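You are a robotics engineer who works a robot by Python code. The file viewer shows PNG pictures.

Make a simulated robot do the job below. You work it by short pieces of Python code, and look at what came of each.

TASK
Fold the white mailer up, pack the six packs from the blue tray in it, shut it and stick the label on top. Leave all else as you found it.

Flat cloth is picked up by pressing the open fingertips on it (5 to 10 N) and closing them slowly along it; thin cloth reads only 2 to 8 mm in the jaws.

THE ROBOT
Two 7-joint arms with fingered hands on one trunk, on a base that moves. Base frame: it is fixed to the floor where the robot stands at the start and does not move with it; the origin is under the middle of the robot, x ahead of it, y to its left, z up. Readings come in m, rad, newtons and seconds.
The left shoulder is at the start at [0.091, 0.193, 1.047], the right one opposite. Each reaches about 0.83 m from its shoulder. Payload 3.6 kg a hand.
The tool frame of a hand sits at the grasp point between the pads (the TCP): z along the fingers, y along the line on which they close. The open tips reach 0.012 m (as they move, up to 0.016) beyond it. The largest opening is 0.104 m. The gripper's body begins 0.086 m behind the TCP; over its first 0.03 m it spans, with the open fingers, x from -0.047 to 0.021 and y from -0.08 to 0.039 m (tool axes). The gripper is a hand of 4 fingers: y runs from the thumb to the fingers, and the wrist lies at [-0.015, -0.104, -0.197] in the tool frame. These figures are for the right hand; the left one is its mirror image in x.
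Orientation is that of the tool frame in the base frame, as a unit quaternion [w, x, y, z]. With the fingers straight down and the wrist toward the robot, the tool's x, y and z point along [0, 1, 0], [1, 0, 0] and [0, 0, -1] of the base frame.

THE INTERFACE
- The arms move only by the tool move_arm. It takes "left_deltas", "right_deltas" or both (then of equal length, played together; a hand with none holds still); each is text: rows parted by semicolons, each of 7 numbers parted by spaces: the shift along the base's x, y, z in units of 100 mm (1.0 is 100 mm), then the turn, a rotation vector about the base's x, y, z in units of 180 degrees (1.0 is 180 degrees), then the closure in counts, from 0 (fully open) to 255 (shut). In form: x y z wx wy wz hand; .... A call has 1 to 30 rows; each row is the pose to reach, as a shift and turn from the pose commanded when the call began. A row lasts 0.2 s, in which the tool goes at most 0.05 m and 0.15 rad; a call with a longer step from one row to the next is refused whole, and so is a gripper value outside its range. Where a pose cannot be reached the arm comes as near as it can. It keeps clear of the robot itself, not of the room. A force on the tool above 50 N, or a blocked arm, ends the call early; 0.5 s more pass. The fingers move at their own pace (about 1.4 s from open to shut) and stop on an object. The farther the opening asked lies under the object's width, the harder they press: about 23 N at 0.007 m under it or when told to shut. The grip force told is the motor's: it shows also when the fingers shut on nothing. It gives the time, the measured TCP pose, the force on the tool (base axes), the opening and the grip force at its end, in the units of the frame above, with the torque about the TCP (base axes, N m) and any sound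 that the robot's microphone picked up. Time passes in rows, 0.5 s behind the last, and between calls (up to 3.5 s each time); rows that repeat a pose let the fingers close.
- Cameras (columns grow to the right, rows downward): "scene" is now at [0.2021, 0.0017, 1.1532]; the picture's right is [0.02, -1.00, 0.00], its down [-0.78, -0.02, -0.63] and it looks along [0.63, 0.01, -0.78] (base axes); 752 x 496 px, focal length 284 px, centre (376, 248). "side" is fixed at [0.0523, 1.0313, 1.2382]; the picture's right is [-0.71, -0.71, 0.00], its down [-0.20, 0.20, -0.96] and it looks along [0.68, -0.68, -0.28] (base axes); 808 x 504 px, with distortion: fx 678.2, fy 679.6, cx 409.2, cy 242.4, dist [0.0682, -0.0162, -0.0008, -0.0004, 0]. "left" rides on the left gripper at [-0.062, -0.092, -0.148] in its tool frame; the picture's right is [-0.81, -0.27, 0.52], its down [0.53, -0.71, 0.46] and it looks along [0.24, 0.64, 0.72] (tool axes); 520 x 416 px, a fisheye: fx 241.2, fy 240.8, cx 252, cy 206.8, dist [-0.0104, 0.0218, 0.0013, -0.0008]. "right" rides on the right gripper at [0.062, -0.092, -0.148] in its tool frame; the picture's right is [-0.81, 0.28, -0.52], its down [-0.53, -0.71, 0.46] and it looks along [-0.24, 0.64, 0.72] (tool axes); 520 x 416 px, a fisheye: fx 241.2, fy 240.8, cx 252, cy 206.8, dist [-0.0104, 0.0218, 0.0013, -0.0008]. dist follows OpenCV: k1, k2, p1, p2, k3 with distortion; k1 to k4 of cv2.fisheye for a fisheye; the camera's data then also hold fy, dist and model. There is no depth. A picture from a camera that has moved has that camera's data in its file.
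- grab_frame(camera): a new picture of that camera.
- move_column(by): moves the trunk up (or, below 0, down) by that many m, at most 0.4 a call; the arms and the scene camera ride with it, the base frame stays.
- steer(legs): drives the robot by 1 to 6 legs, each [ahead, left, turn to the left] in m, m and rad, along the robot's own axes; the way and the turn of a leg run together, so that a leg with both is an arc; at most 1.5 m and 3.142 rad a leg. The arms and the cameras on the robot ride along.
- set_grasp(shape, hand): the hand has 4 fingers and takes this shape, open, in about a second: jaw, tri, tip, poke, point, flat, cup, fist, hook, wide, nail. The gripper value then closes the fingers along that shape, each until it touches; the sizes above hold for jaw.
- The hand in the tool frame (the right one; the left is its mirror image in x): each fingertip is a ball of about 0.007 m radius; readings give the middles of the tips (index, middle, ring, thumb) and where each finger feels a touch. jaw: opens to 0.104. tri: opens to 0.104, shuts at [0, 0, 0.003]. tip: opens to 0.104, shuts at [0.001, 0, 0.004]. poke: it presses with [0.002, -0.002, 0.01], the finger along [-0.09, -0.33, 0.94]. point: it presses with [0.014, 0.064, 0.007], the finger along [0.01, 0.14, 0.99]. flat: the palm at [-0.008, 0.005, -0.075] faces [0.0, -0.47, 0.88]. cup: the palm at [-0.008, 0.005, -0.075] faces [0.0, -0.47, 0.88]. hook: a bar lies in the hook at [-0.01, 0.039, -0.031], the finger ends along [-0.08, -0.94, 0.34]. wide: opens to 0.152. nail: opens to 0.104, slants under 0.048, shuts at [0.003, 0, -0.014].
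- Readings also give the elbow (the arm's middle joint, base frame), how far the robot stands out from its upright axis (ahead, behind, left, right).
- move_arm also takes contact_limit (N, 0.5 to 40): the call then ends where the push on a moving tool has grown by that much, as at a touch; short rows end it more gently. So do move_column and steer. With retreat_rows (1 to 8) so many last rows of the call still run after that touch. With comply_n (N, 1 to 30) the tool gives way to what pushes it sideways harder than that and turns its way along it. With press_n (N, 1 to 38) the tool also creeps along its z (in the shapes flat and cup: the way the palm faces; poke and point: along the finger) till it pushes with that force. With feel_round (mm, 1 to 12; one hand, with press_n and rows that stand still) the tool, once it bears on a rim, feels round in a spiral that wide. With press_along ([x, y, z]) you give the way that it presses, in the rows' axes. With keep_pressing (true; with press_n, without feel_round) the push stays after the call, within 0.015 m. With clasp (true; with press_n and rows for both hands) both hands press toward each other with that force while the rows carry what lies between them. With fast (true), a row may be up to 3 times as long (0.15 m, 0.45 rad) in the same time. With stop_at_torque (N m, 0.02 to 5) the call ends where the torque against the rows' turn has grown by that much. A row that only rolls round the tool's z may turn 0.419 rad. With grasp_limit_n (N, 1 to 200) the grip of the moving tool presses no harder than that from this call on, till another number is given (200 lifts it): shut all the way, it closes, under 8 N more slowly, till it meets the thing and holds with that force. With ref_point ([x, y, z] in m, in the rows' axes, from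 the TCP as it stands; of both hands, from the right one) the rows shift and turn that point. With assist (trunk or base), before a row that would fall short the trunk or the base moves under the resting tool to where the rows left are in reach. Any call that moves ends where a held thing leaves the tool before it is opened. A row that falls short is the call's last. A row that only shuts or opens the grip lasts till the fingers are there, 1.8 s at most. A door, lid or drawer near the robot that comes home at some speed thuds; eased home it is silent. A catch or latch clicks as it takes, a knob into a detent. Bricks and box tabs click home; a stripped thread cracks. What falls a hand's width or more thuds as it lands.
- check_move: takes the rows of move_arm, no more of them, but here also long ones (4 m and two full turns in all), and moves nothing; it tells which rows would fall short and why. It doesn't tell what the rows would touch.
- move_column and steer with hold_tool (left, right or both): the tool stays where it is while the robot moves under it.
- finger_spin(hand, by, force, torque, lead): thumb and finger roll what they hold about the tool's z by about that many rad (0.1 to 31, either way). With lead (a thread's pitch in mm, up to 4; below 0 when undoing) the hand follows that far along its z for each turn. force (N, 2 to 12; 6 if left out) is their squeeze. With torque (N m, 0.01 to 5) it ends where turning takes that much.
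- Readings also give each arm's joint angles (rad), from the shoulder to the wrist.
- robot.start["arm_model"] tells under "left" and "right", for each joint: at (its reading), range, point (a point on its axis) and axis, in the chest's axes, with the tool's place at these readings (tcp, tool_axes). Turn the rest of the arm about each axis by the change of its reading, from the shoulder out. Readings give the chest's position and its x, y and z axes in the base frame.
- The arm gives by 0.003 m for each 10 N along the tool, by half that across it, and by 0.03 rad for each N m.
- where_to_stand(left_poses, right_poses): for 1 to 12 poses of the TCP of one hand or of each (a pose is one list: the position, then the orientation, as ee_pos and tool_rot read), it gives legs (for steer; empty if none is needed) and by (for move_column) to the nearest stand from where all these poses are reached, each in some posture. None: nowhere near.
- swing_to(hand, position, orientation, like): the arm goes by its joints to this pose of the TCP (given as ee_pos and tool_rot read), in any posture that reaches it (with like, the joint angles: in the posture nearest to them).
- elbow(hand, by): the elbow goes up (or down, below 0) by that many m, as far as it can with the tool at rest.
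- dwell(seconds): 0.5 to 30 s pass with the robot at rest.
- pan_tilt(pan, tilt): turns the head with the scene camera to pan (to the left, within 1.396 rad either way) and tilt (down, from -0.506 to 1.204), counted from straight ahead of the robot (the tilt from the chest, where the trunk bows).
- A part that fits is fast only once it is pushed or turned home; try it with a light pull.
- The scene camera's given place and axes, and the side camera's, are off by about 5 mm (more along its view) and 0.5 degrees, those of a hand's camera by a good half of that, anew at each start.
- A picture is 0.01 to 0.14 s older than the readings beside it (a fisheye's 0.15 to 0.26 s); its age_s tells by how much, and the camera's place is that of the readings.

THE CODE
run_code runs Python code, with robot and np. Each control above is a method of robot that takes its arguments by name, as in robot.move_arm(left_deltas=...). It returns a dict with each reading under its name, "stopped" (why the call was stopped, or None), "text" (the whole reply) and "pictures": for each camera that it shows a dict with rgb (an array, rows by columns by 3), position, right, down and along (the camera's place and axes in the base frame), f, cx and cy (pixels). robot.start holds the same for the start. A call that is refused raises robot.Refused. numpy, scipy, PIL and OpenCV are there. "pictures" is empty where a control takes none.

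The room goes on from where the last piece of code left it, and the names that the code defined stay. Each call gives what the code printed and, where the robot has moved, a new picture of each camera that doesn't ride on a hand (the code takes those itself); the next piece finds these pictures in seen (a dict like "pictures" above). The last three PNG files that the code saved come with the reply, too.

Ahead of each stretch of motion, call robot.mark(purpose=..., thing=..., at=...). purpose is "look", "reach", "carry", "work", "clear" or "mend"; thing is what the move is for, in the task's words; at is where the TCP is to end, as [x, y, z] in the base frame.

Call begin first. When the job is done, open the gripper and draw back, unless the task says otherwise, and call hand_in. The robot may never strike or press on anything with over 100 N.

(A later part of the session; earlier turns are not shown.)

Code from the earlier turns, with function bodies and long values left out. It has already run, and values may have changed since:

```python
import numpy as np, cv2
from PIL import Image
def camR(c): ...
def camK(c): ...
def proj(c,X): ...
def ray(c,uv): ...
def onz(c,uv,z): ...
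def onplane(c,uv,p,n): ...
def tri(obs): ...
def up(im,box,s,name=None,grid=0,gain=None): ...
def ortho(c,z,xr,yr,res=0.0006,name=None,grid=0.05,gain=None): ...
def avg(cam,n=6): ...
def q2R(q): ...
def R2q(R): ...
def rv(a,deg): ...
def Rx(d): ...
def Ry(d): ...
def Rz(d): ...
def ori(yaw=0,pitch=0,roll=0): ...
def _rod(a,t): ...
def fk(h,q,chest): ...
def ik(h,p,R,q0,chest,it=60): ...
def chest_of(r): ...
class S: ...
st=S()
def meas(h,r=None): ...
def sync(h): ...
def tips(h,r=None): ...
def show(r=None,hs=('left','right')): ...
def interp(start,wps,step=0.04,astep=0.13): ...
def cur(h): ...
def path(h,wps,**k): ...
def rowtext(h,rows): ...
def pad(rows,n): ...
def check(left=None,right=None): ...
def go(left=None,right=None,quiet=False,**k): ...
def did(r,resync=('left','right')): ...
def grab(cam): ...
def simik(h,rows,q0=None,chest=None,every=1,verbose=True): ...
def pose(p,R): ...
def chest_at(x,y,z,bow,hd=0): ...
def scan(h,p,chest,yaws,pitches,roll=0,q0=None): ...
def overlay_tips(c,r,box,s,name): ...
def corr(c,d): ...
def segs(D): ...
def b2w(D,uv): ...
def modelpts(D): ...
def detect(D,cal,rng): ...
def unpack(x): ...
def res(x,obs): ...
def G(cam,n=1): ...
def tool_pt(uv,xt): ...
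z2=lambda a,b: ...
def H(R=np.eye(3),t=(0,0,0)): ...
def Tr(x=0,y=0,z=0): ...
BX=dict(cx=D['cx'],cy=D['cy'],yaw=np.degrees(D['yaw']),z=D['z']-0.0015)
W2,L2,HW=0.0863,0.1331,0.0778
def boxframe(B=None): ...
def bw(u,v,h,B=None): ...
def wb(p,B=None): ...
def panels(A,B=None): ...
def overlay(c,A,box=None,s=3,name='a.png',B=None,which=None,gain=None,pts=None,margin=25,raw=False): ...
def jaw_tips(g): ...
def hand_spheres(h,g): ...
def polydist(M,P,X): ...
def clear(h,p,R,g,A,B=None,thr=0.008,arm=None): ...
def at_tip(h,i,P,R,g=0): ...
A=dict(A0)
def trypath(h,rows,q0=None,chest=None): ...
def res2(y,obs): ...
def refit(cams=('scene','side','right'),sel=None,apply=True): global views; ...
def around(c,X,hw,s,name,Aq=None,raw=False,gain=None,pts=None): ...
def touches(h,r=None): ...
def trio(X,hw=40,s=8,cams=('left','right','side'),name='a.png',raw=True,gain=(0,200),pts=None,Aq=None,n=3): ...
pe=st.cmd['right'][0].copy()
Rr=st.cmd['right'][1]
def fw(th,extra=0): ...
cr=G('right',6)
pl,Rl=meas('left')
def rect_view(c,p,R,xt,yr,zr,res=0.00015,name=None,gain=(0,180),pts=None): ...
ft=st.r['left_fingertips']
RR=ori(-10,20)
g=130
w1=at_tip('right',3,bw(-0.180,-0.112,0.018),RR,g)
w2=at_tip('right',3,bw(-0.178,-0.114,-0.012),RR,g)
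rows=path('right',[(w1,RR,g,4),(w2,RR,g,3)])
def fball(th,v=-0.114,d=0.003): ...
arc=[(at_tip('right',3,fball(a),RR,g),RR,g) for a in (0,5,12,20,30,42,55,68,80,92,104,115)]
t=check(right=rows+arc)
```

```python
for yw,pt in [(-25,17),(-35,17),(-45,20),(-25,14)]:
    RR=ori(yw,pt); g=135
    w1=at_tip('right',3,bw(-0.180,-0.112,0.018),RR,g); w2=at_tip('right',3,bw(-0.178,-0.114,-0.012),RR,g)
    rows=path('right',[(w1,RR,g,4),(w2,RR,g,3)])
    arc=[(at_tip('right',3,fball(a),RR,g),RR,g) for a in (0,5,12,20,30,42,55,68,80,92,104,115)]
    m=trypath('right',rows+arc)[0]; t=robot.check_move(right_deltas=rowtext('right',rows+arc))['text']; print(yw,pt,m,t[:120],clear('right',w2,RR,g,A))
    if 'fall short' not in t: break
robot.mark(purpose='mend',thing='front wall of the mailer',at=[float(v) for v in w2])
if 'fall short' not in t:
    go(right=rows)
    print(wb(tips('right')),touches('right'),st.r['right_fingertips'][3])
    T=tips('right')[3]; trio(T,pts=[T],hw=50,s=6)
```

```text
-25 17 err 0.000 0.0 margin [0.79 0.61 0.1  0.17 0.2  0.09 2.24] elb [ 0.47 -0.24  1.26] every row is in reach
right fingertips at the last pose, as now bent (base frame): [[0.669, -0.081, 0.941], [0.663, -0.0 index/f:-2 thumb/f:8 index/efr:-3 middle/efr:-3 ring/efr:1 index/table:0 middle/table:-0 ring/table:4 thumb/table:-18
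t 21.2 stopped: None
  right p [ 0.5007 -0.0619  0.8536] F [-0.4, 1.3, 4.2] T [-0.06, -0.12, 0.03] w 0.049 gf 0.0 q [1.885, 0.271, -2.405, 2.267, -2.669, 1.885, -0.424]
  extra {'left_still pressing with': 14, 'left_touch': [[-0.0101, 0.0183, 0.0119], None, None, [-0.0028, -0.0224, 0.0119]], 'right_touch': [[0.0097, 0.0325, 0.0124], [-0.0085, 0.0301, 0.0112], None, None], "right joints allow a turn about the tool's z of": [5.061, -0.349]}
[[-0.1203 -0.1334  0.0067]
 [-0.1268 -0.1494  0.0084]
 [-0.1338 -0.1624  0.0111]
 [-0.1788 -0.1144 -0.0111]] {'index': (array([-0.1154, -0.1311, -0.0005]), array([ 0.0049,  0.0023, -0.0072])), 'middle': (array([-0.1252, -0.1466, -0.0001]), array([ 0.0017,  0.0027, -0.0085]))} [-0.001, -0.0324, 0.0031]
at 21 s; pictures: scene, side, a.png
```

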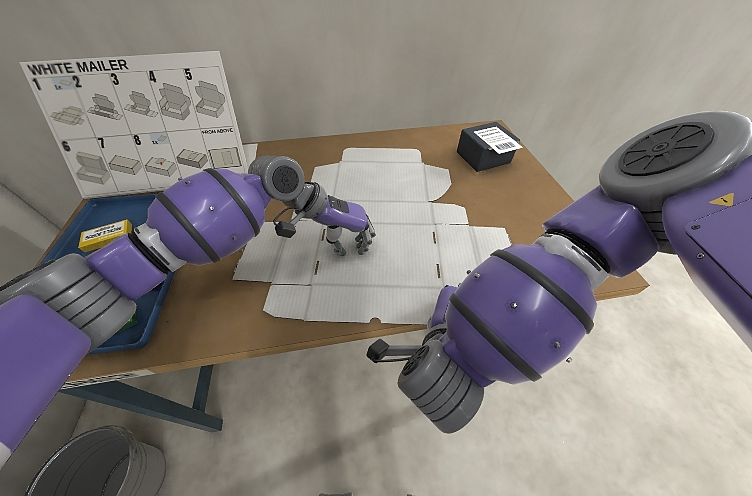

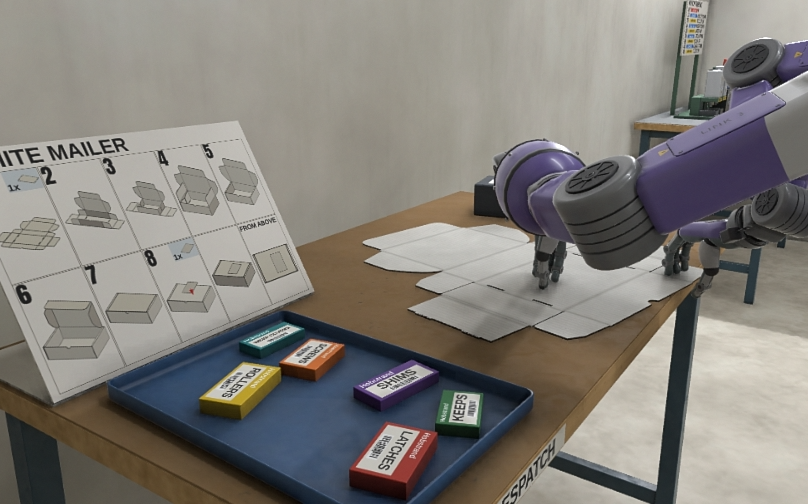

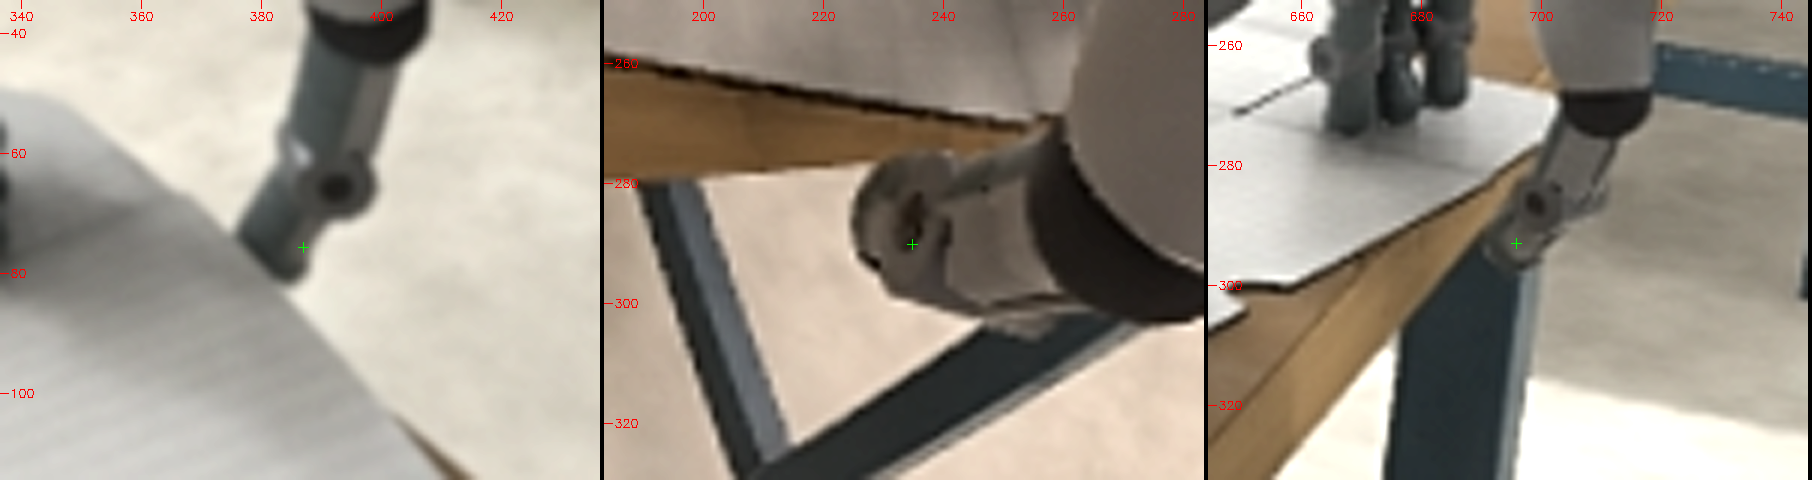

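```python
def fb(a): return fball(a,d=0.004)+[-0.001,0,0.004*max(0,1-a/30)]
robot.mark(purpose='work',thing='front wall of the mailer',at=[float(v) for v in at_tip('right',3,fb(30),RR,g)])
rows=[(at_tip('right',3,bw(-0.171,-0.114,-0.009),RR,g),RR,g)]+[(at_tip('right',3,fb(a),RR,g),RR,g) for a in (0,4,10,18,30)]
r=go(right=rows+[rows[-1]]*2)
print(wb(tips('right'))[3],touches('right'),st.r['right_fingertips'][3])
trio(tips('right')[3],hw=90,s=3.5)
```

```text
t 23.3 stopped: None
  right p [ 0.5272 -0.0624  0.8903] F [0.3, 0.3, -0.1] T [0.03, 0.0, 0.04] w 0.0483 gf 0.0 q [2.002, 0.321, -2.34, 2.295, -2.587, 1.829, -0.506]
  extra {'left_mean force': [1.55, -0.45, 14.14], 'left_still pressing with': 14, 'left_touch': [None, None, None, [-0.0026, -0.0218, 0.0116]], 'right_mean force': [0.02, -0.09, 0.1], "right joints allow a turn about the tool's z of": [4.538, -0.349]}
[-0.1523 -0.1145  0.0258] {} [-0.001, -0.0324, 0.0031]
at 23 s; pictures: scene, side, a.png
```

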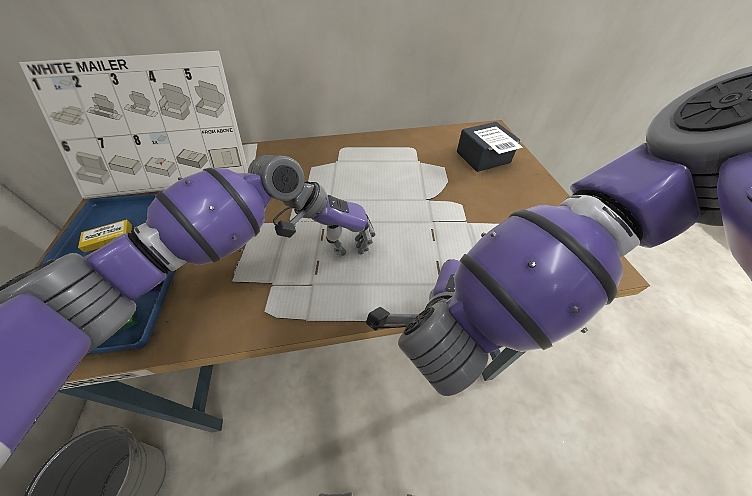

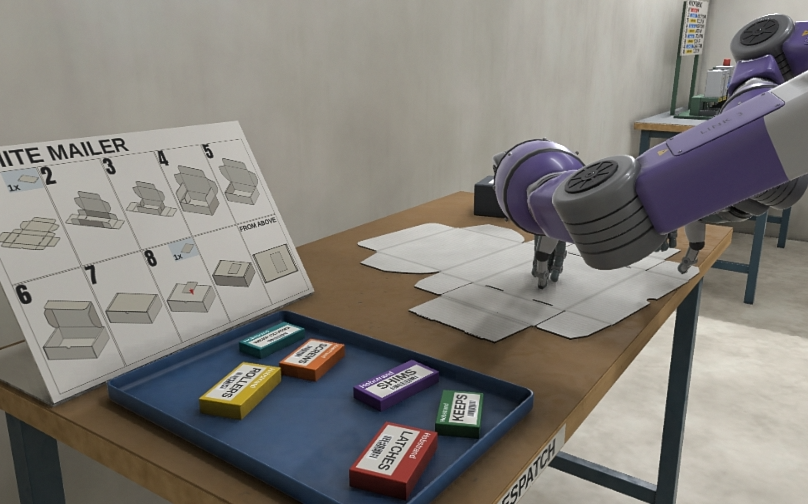

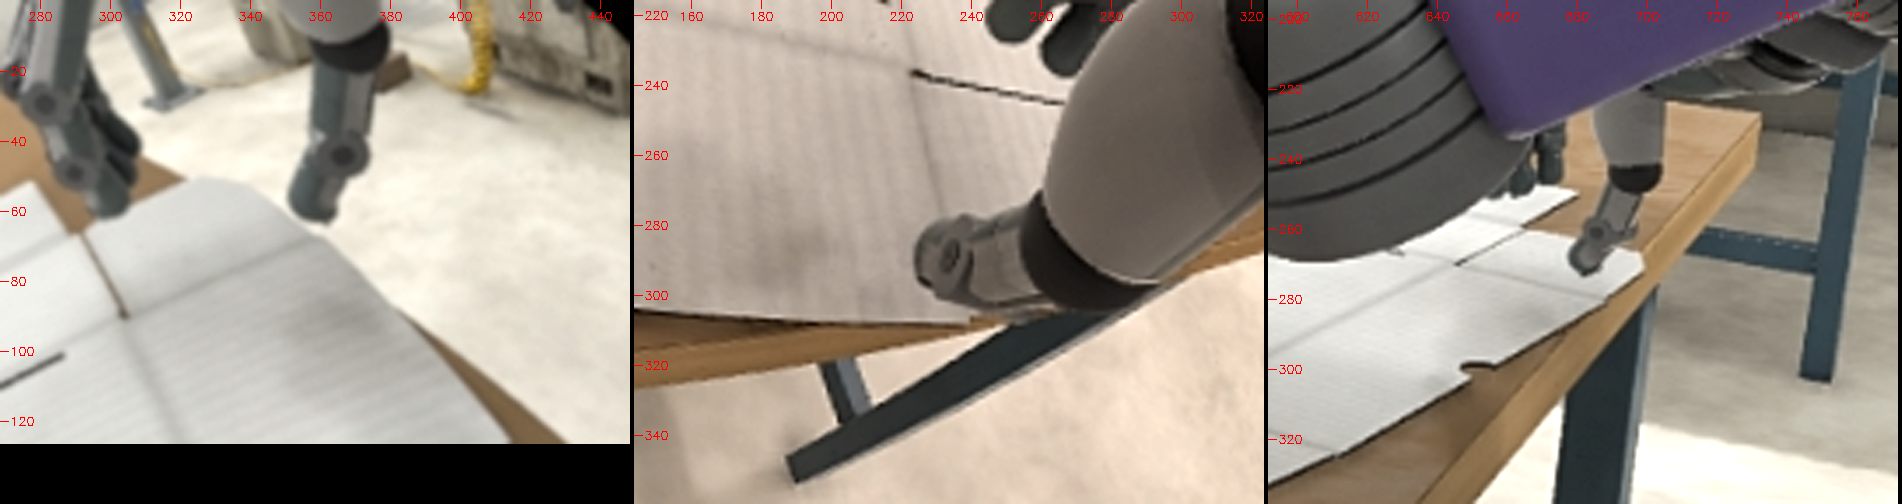

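```python
BX['yaw']=1.3; BX['cx']=0.655
refit(('scene','side'),sel=lambda p:p[0]>-0.088)
cs=G('scene',3)
o=ortho(cs,0.850,(0.38,0.75),(-0.45,0.50),0.0007,'a.png')
overlay(G('side',3),A,(400,215,730,350),5,'b.png')
```

```text
['scene'] 133 [0.6569 0.0633] 1.11 med 0.1
['side'] 127 [0.657  0.0627] 1.15 med 0.1
['scene', 'side'] 261 [0.657  0.0631] 1.12 med 0.1
at 23 s; pictures: a.png, b.png
```

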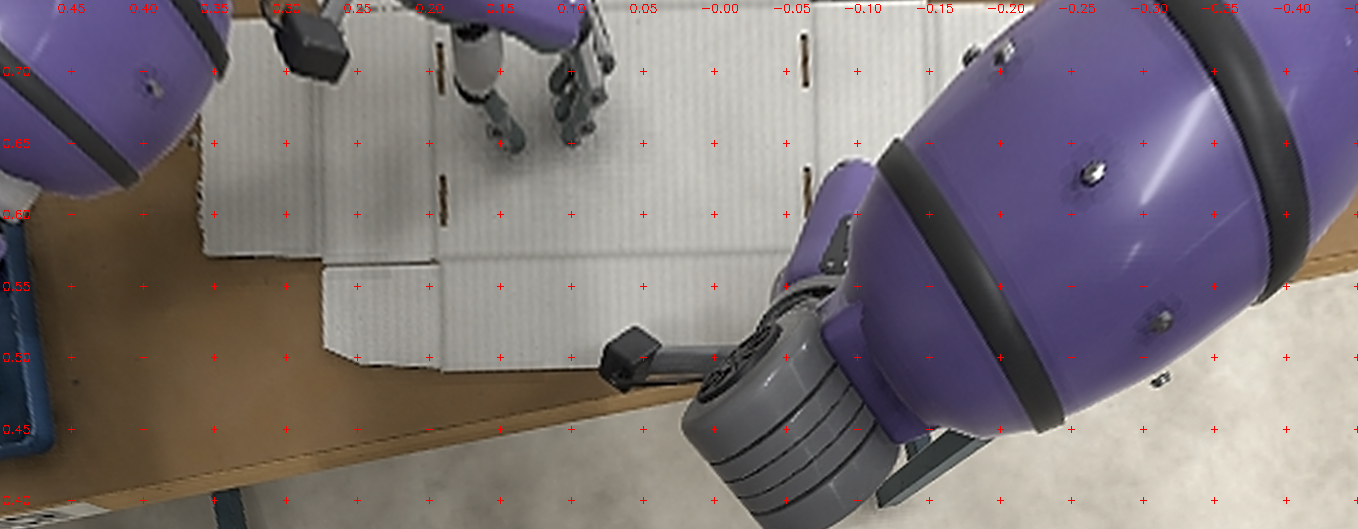

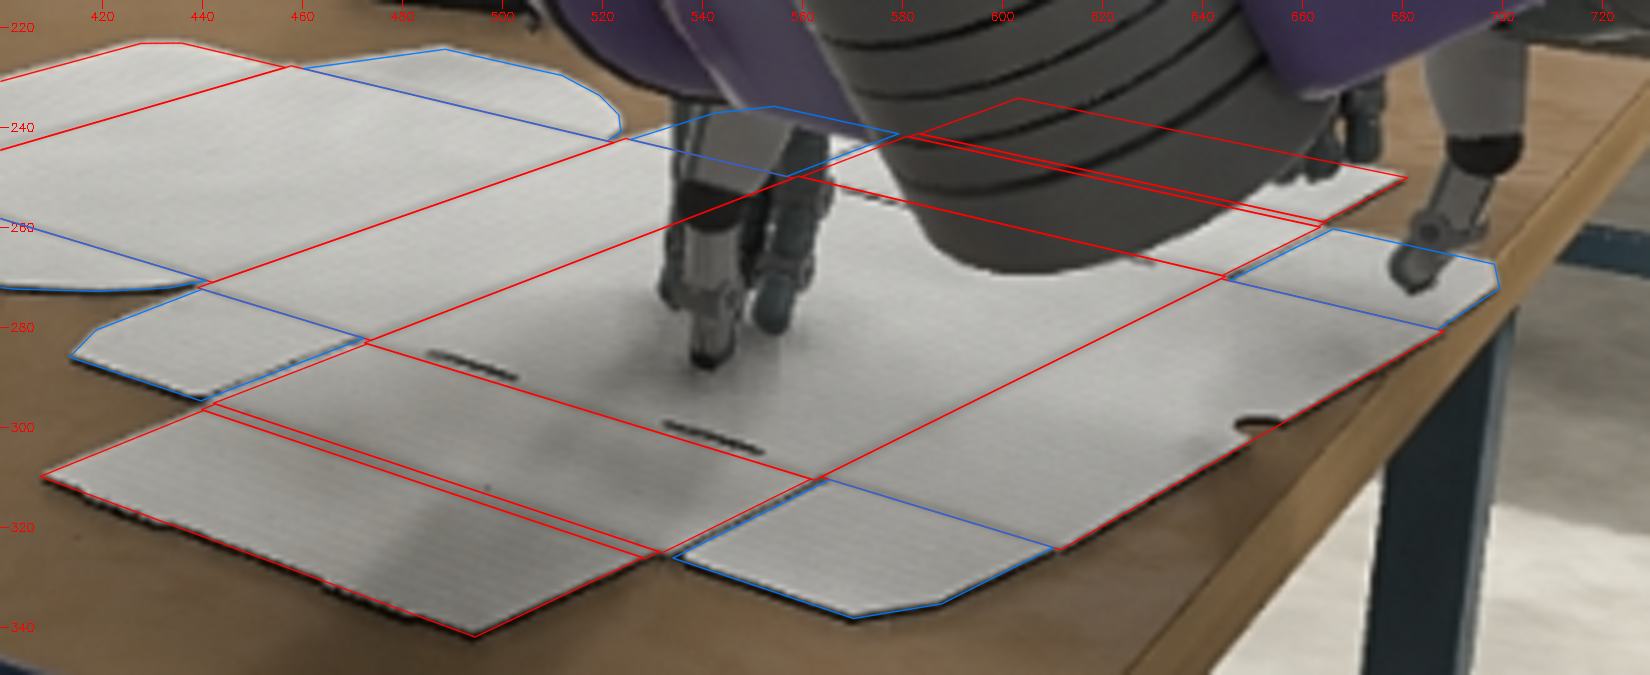

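```python
def xedge(y): return 0.4855-0.2115*y
B2=dict(BX); B2['cx']-=0.05
def f_face(th,v,rho=0.058,off=0.008,B=None):
    t=np.radians(th); return bw(-W2-rho*np.cos(t)-off*np.sin(t),v,rho*np.sin(t)-off*np.cos(t),B)
def fplan(yw,p0,p1,v,B,ths=(0,10,20,32,45,58,70,82,94,105,115)):
    out=[]
    for th in ths:
        R=ori(yw,p0+(p1-p0)*min(1,th/100)); out.append((at_tip('right',0,f_face(th,v,B=B),R),R,0))
    return out
for yw,p0,p1 in [(-135,-90,-50),(-150,-85,-45),(-120,-90,-55)]:
    arc=fplan(yw,p0,p1,-0.03,B2); R0=arc[0][1]
    pre=at_tip('right',0,bw(-0.185,-0.06,-0.025,B2),R0)
    mid=at_tip('right',0,bw(-0.19,-0.12,0.05,B2),ori(-80,-30))
    rows=path('right',[(mid,ori(-80,-30),0),(pre,R0,0),(arc[0][0]-[0,0,.012],R0,0)])+arc
    m,o=trypath('right',rows); print(yw,p0,len(rows),m); print('  at start',o[-len(arc)][0],o[-len(arc)][3][[3,5]].round(2).tolist())
    print('  ',robot.check_move(right_deltas=rowtext('right',[rows[i] for i in np.linspace(0,len(rows)-1,30).astype(int)]))['text'].split('\n')[0])
    for th,(p,R,g_) in zip((0,10,20,32,45,58,70,82,94,105,115),arc):
        if th in (0,20,45,70,94,115): print('   ',th,clear('right',p,R,0,{**A,'f':th},B2,thr=0.002))
```

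```text
-135 -90 34 err 0.030 6.5 margin [0.79 0.43 0.28 0.01 0.06 0.19 2.28] elb [ 0.43 -0.26  1.09]
  at start [-0.1872  0.0264 -0.2078  2.4501 -2.6886  1.1162 -0.6741] [[0.03, -0.14, 0.95], [0.31, -0.1, 1.01]]
   right hand would fall short: row 11, 12, 13, 14, 15, 16, 17, 18, 19, 20, 21, 22, 23, 24, 25 (row 11: joint 4 at its end (1 is at the shoulder); short by 0.003 m and 0.105 rad; another posture of the arm reaches the last pose; with assist the robot looks for a place from which the rows are in reach)
    0 index/f:-8 middle/f:-3 index/table:-14 middle/table:-14 ring/table:-15
    20 index/f:-7
    45 index/f:-2
    70 index/f:-1
    94 index/f:-1
    115 index/f:-1
-150 -85 35 err 0.042 22.1 margin [0.68 0.12 0.28 0.03 0.13 0.18 1.98] elb [ 0.45 -0.24  1.11]
  at start [-0.2979 -0.1857 -0.1218  2.3774 -2.6176  0.9719 -0.8486] [[0.0, -0.08, 0.97], [0.29, -0.09, 0.98]]
   right hand would fall short: row 11, 12, 13, 14, 15, 16, 17, 18, 19, 20, 21, 22, 23, 24, 25 (row 11: joint 4 at its end (1 is at the shoulder); short by 0.003 m and 0.087 rad; another posture of the arm reaches the last pose; with assist the robot looks for a place from which the rows are in reach)
    0 index/f:-8 middle/f:-4 ring/f:-0 index/table:-14 middle/table:-14 ring/table:-14
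    20 index/f:-6 middle/f:1
    45 index/f:-2
    70 index/f:-0
    94 index/f:-1
    115 index/f:-1
-120 -90 33 err 0.012 2.9 margin [0.94 0.74 0.28 0.01 0.18 0.19 2.56] elb [ 0.4  -0.28  1.05]
  at start [ 0.2917  0.8616 -0.6887  2.3844 -2.532   0.7338 -0.08  ] [[0.17, -0.37, 1.01], [0.35, -0.13, 1.01]]
   right hand would fall short: row 11, 12, 13, 14, 15, 16, 17, 18, 19, 20 (row 11: joint 4 at its end (1 is at the shoulder); short by 0.002 m and 0.07 rad; another posture of the arm reaches the last pose; with assist the robot looks for a place from which the rows are in reach)
    0 index/f:-8 middle/f:-3 index/table:-14 middle/table:-14 ring/table:-15
    20 index/f:-9
    45 index/f:-5
    70 index/f:-1
    94 index/f:-1
    115 index/f:-1
at 23 s; pictures: scene, side
```

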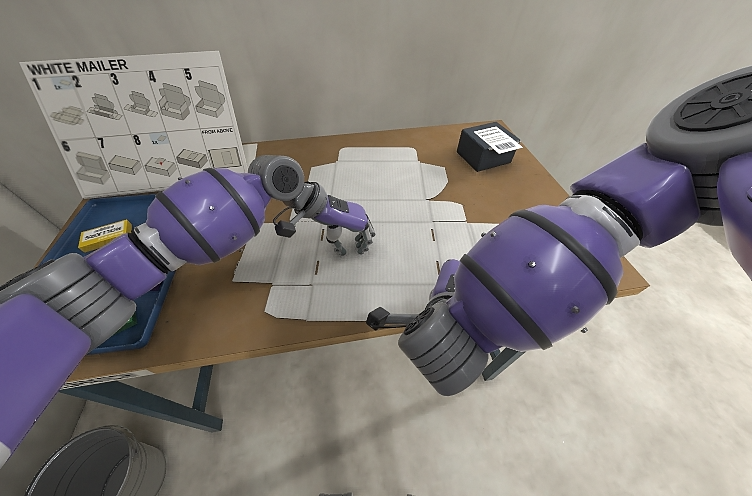

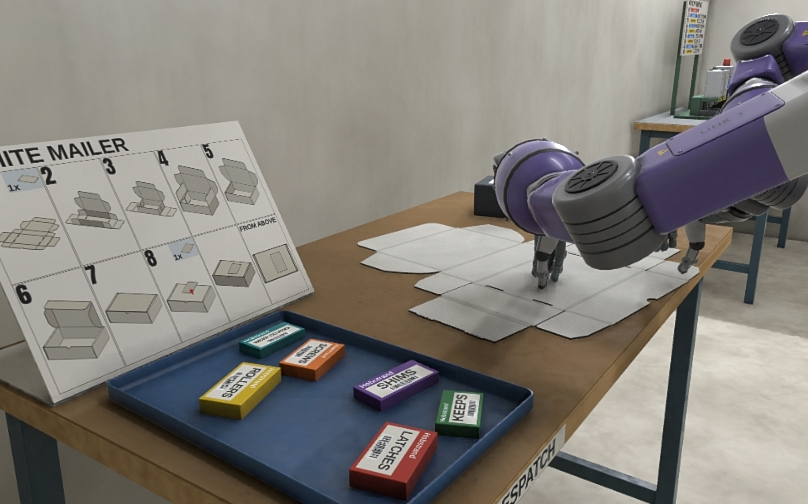

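```python
robot.mark(purpose='mend',thing='white mailer',at=[0.457,-0.062,0.89])
r=did(robot.steer(legs=[[-0.07,0,0]],hold_tool='left'))
print(r['robot x, y, heading'],r['chest position'])
RL=ori(-86,0)
pL=bw(0.0,0.05,0.0165)
Lrows=path('left',[(st.cmd['left'][0]+[0,0,.012],None,170,1),(pL+[0,0,.006],RL,40,3),(pL,RL,0,3)])
arc=fplan(-125,-90,-55,-0.025,B2); R0=arc[0][1]
pre=at_tip('right',0,bw(-0.19,-0.055,-0.02,B2),R0)
mid=at_tip('right',0,bw(-0.20,-0.11,0.035,B2),ori(-80,-35))
Rrows=path('right',[(mid,ori(-80,-35),0),(pre,R0,0)])
rows=Rrows+[(arc[0][0]-[0,0,.012],R0,0)]+arc
m,o=trypath('right',rows); print(len(Rrows),m)
idx=np.linspace(0,len(rows)-1,30).astype(int)
print(robot.check_move(right_deltas=rowtext('right',[rows[i] for i in idx]))['text'].split('\n')[0])
for i,(p,R,g_) in enumerate(Rrows): 
    if i%3==0: print(i,(p+jaw_tips(g_)@R.T).round(3).tolist())
```

```text
t 25.8 stopped: None
  left p [0.6491 0.1194 0.8644] F [3.4, -0.8, 14.1] T [0.19, 0.09, -0.09] w 0.024 gf 0.0 q [1.421, 0.38, -1.011, 0.993, 1.491, -1.136, -0.962]
  right p [ 0.4567 -0.0614  0.8918] F [0.2, -0.5, -0.6] T [0.0, -0.01, 0.02] w 0.0492 gf 0.1 q [2.002, 0.321, -2.34, 2.295, -2.587, 1.829, -0.506]
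  extra {'left_still pressing with': 14, 'left_touch': [[-0.0087, 0.0182, 0.0115], None, None, [-0.0033, -0.0216, 0.0116]]}
[0.052, 0.0537, 0.001] [0.0865, 0.049, 1.2332]
20 err 0.000 0.1 margin [0.95 0.75 0.3  0.12 0.14 0.22 2.54] elb [ 0.36 -0.26  1.08]
every row is in reach
0 [[0.483, -0.068, 0.899], [0.474, -0.082, 0.898], [0.466, -0.097, 0.901], [0.422, -0.039, 0.885]]
3 [[0.466, -0.065, 0.899], [0.454, -0.077, 0.897], [0.441, -0.089, 0.899], [0.402, -0.008, 0.905]]
6 [[0.441, -0.061, 0.894], [0.426, -0.068, 0.892], [0.411, -0.078, 0.894], [0.391, 0.02, 0.929]]
9 [[0.409, -0.051, 0.887], [0.393, -0.053, 0.886], [0.376, -0.059, 0.89], [0.386, 0.042, 0.955]]
12 [[0.408, -0.038, 0.866], [0.392, -0.036, 0.865], [0.373, -0.039, 0.865], [0.398, 0.036, 0.958]]
15 [[0.41, -0.021, 0.849], [0.394, -0.015, 0.847], [0.376, -0.014, 0.846], [0.407, 0.025, 0.957]]
18 [[0.415, -0.002, 0.835], [0.402, 0.007, 0.835], [0.384, 0.013, 0.834], [0.411, 0.012, 0.952]]
at 26 s; pictures: scene, side
```

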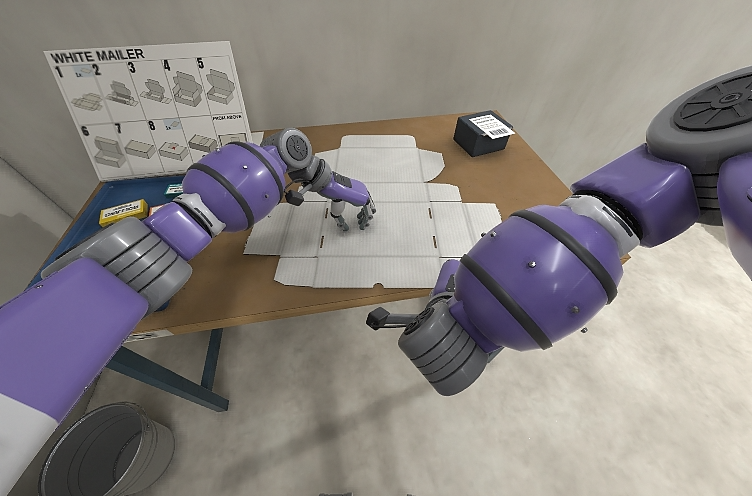

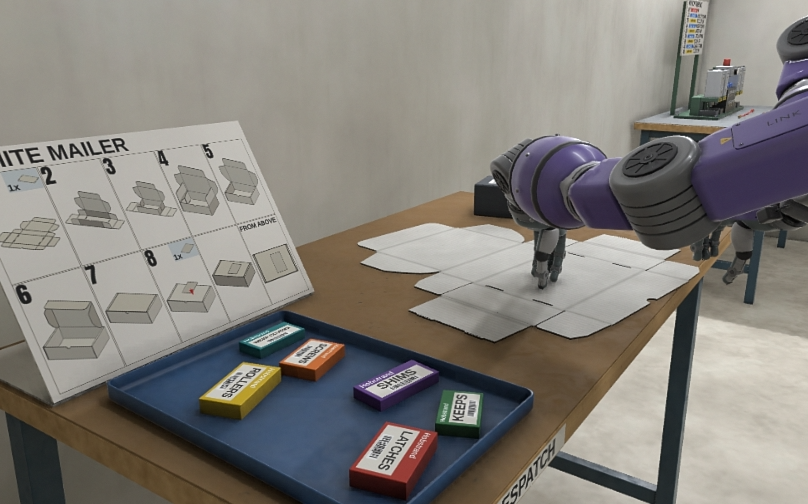

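```python
pL=bw(0.0,0.05,0.0155)
Lrows=path('left',[(st.cmd['left'][0]+[0,0,.012],None,175,1),(pL+[0,0,.008],RL,0,7),(pL,RL,0,4)])
go(Lrows,Rrows)
print(wb(tips('left')),touches('left'))
robot.mark(purpose='work',thing='white mailer',at=[float(v) for v in pL+[-0.05,0,-0.003]])
p=st.cmd['left'][0]
rows=[cur('left')]*4+path('left',[(p+[-0.051,0,0],None,None,6)]); rows+= [rows[-1]]*2
go(left=rows,press_n=12,keep_pressing=True)
print(touches('left'))
BX['cx']-=0.048
refit(('scene','side'),sel=lambda p:p[0]>-0.088)
```

```text
t 30.3 stopped: None
  left p [0.6538 0.1133 0.8639] F [-0.1, 2.2, 6.6] T [-0.39, -0.1, 0.0] w 0.1037 gf 0.1 q [1.48, 0.269, -0.984, 0.747, 1.562, -1.255, -1.255]
  right p [0.4111 0.0051 0.8904] F [0.5, -0.5, 0.3] T [0.04, 0.03, 0.02] w 0.0965 gf 0.0 q [0.696, 1.066, -1.154, 2.323, -2.854, 0.534, 0.471]
  extra {'left_touch': [None, [0.0105, 0.0647, 0.011], None, None], "left joints allow a turn about the tool's z of": [0.175, -2.967], "right joints allow a turn about the tool's z of": [0.349, -0.175]}
[[-0.0048 -0.0074  0.0096]
 [ 0.012  -0.0103  0.009 ]
 [ 0.0295 -0.0078  0.0108]
 [-0.0057  0.1102  0.0089]] {'middle': (array([ 0.012 , -0.0139,  0.0017]), array([ 0.0001, -0.0036, -0.0073]))}
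t 33.4 stopped: None
  left p [0.6072 0.1124 0.8626] F [5.5, -2.2, 12.5] T [-0.53, -0.16, 0.17] w 0.0975 gf 0.0 q [1.346, 0.443, -0.983, 1.173, 1.511, -1.204, -1.031]
  extra {'left_mean force': [4.83, -1.06, 12.28], 'left_still pressing with': 12, 'left_touch': [None, [0.0092, 0.0626, 0.0106], None, [-0.0003, -0.0609, 0.008]], 'right_mean force': [-0.01, -0.13, 0.04], "left joints allow a turn about the tool's z of": [0.698, -3.491]}
{'middle': (array([-0.0353, -0.0118,  0.0017]), array([-0.0002, -0.0036, -0.0072])), 'thumb': (array([-0.0532,  0.1107,  0.001 ]), array([ 0.0003,  0.0001, -0.0075]))}
['scene'] 32 [0.6045 0.062 ] 1.03 med 0.36
['side'] 29 [0.5981 0.0635] 0.67 med 0.53
['scene', 'side'] 61 [0.6052 0.0622] 0.98 med 0.32
at 36 s; pictures: scene, side
```

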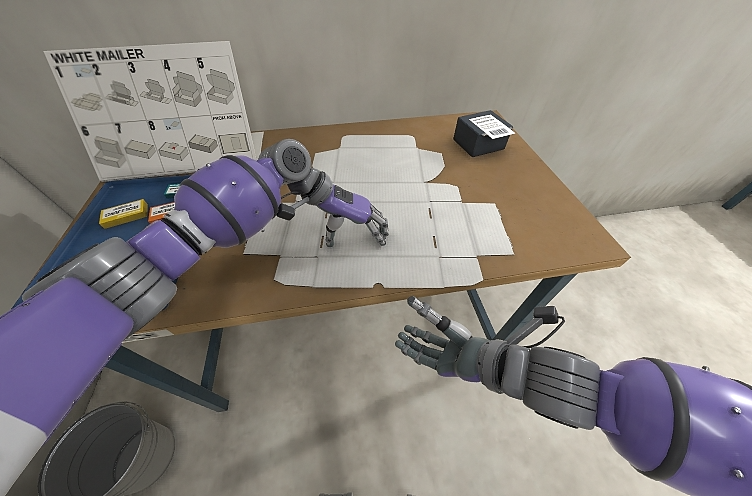

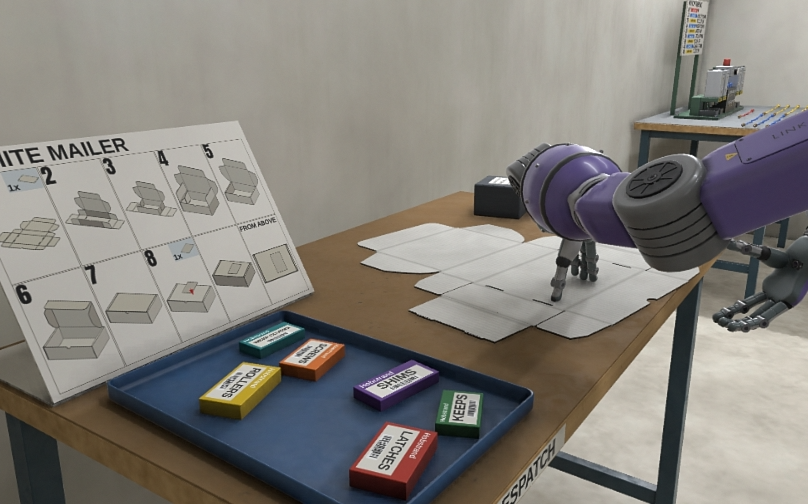

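```python
BX.update(cx=0.657,cy=0.0631,yaw=1.12)
refit(('scene','side'))
robot.mark(purpose='mend',thing='white mailer',at=[0.615,0.113,0.863])
RL=ori(-86,1,12); pL=bw(0.008,0.05,0.0135)
go(left=path('left',[(st.cmd['left'][0]+[0.008,0,.008],None,0,1),(pL+[0,0,.006],RL,0,2),(pL,RL,0,1)]),quiet=True)
go(left=[cur('left')]*4,press_n=10,keep_pressing=True)
print(touches('left'))
```

```text
['scene'] 167 [0.6569 0.063 ] 1.17 med 0.1
['side'] 153 [0.6569 0.0628] 1.13 med 0.1
['scene', 'side'] 321 [0.657  0.0629] 1.16 med 0.1
t 43.0 stopped: None
  left p [0.6602 0.1152 0.8622] F [-0.5, 3.3, 9.3] T [-0.44, -0.09, 0.02] w 0.1014 gf 0.1 q [1.381, 0.384, -0.969, 1.047, 1.436, -1.094, -1.201]
  extra {'left_mean force': [-1.8, 2.99, 9.15], 'left_still pressing with': 10, 'left_touch': [[-0.0068, 0.0585, 0.008], [0.0073, 0.0624, 0.0115], None, [-0.0008, -0.0602, 0.0081]], 'right_mean force': [-0.08, -0.02, 0.16], "left joints allow a turn about the tool's z of": [0.524, -3.316]}
{'index': (array([ 0.0019, -0.0066,  0.0015]), array([ 0.0005,  0.0011, -0.0058])), 'middle': (array([ 0.0166, -0.0098,  0.001 ]), array([-0.0025, -0.0028, -0.0081])), 'thumb': (array([0.0024, 0.1123, 0.0016]), array([ 0.0007,  0.0005, -0.006 ]))}
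at 43 s; pictures: scene, side
```

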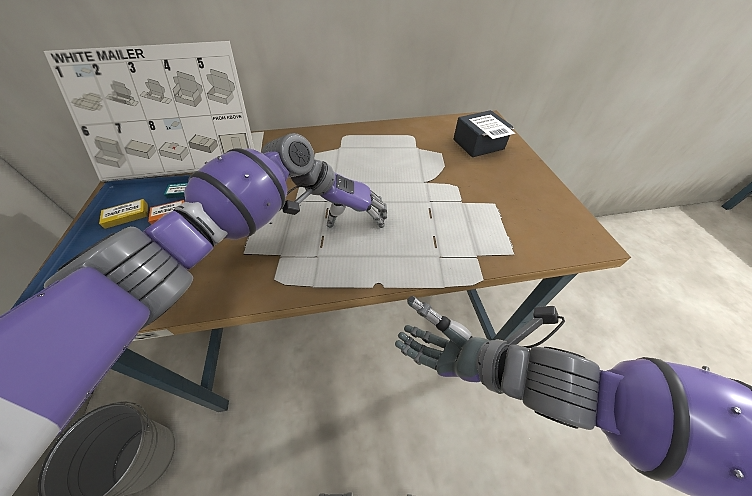

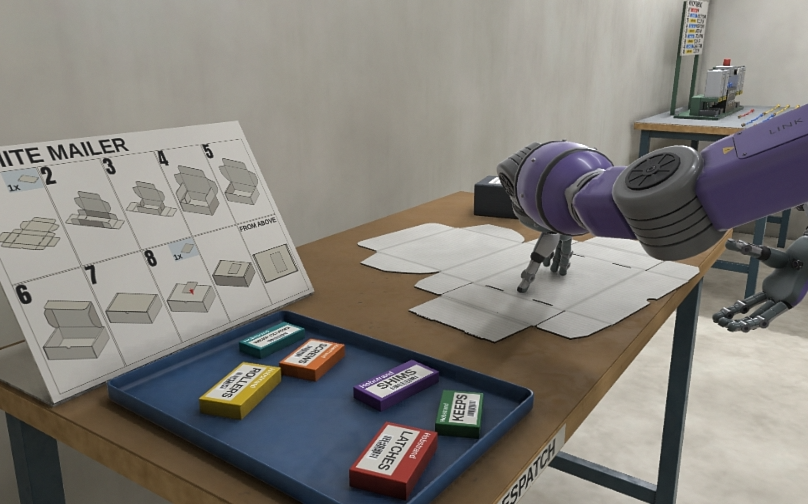

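```python
robot.mark(purpose='work',thing='white mailer',at=[0.607,0.114,0.862])
RL=ori(-86,2.5,18); p=st.cmd['left'][0]
rows=path('left',[(p+[-0.002,0,0],RL,None,2),(p+[-0.054,0,0],None,None,6)]); rows+= [rows[-1]]*2
go(left=rows,press_n=10,keep_pressing=True)
print(touches('left'))
cs=G('scene',2); ortho(cs,0.853,(0.38,0.85),(-0.3,0.42),0.0007,'a.png')
```

```text
t 46.5 stopped: None
  left p [0.6115 0.1149 0.8632] F [6.9, 2.1, 18.0] T [0.21, 0.02, -0.11] w 0.0948 gf 0.1 q [1.22, 0.571, -0.969, 1.485, 1.281, -0.962, -0.995]
  extra {'left_mean force': [7.95, 0.34, 18.47], 'left_still pressing with': 10, 'left_touch': [[-0.0107, 0.0534, 0.0082], None, None, [-0.0033, -0.0633, 0.008]], 'right_mean force': [-0.28, -0.19, -0.14], "left joints allow a turn about the tool's z of": [2.443, -2.443]}
{'index': (array([-0.049 , -0.0012,  0.0016]), array([-0.0021, -0.0027, -0.0041])), 'thumb': (array([-0.0483,  0.1158,  0.0006]), array([-0.0014,  0.0077, -0.0072]))}
at 48 s; pictures: scene, side, a.png
```

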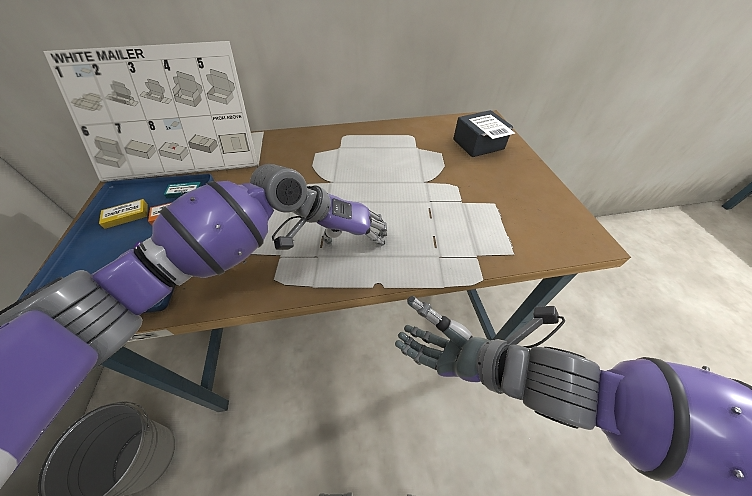

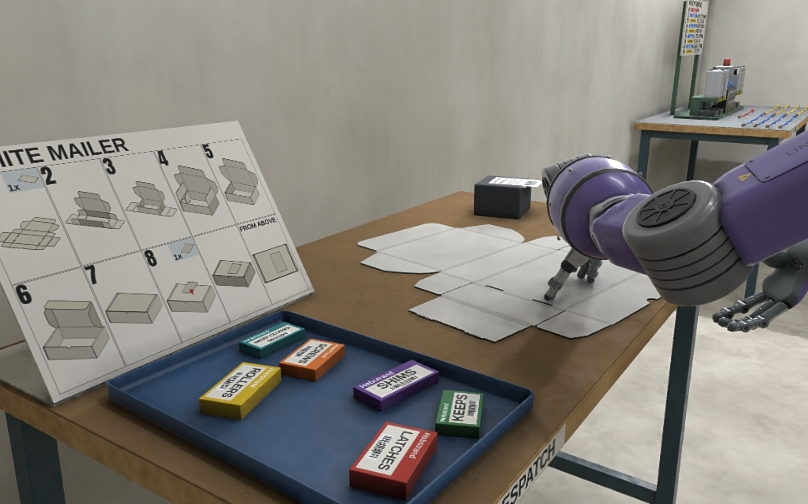

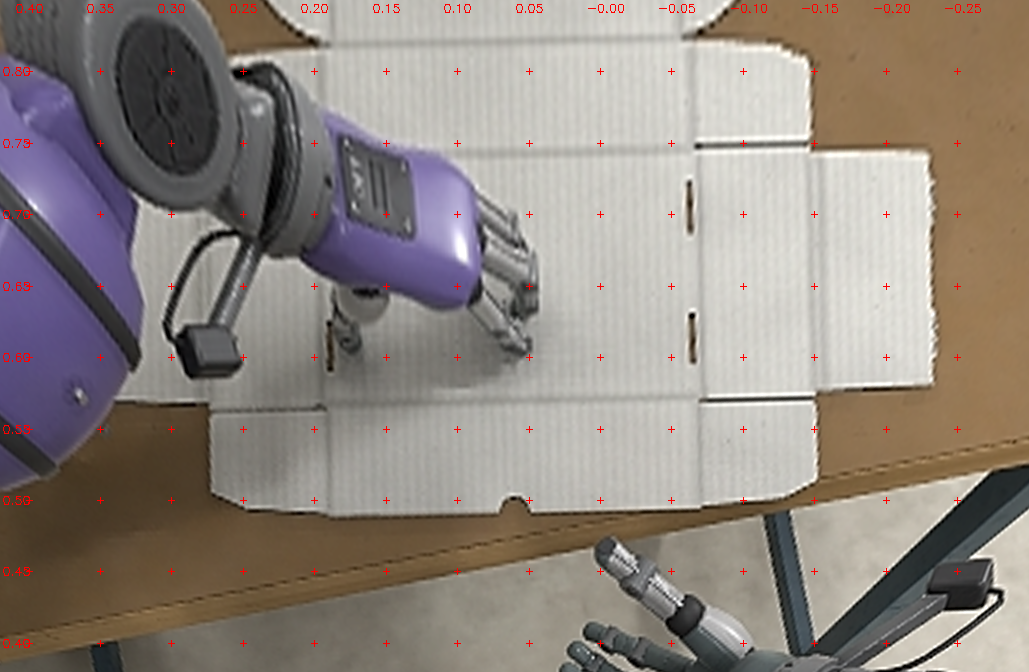

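```python
refit(('scene','side'))
X=bw(-0.16,-0.17,0)
cr=G('right',6); cs=G('scene',6); cd=G('side',6)
around(cr,X,90,8,'a.png',raw=True,gain=(0,200))
around(cs,X,55,12,'b.png',raw=True)
print(cr['position'])
```

```text
['scene'] 161 [0.6567 0.0629] 1.19 med 0.1
['side'] 142 [0.6569 0.0628] 1.14 med 0.1
['scene', 'side'] 303 [0.6568 0.0628] 1.16 med 0.1
[ 0.3764 -0.1538  0.9845]
at 63 s; pictures: a.png, b.png
```

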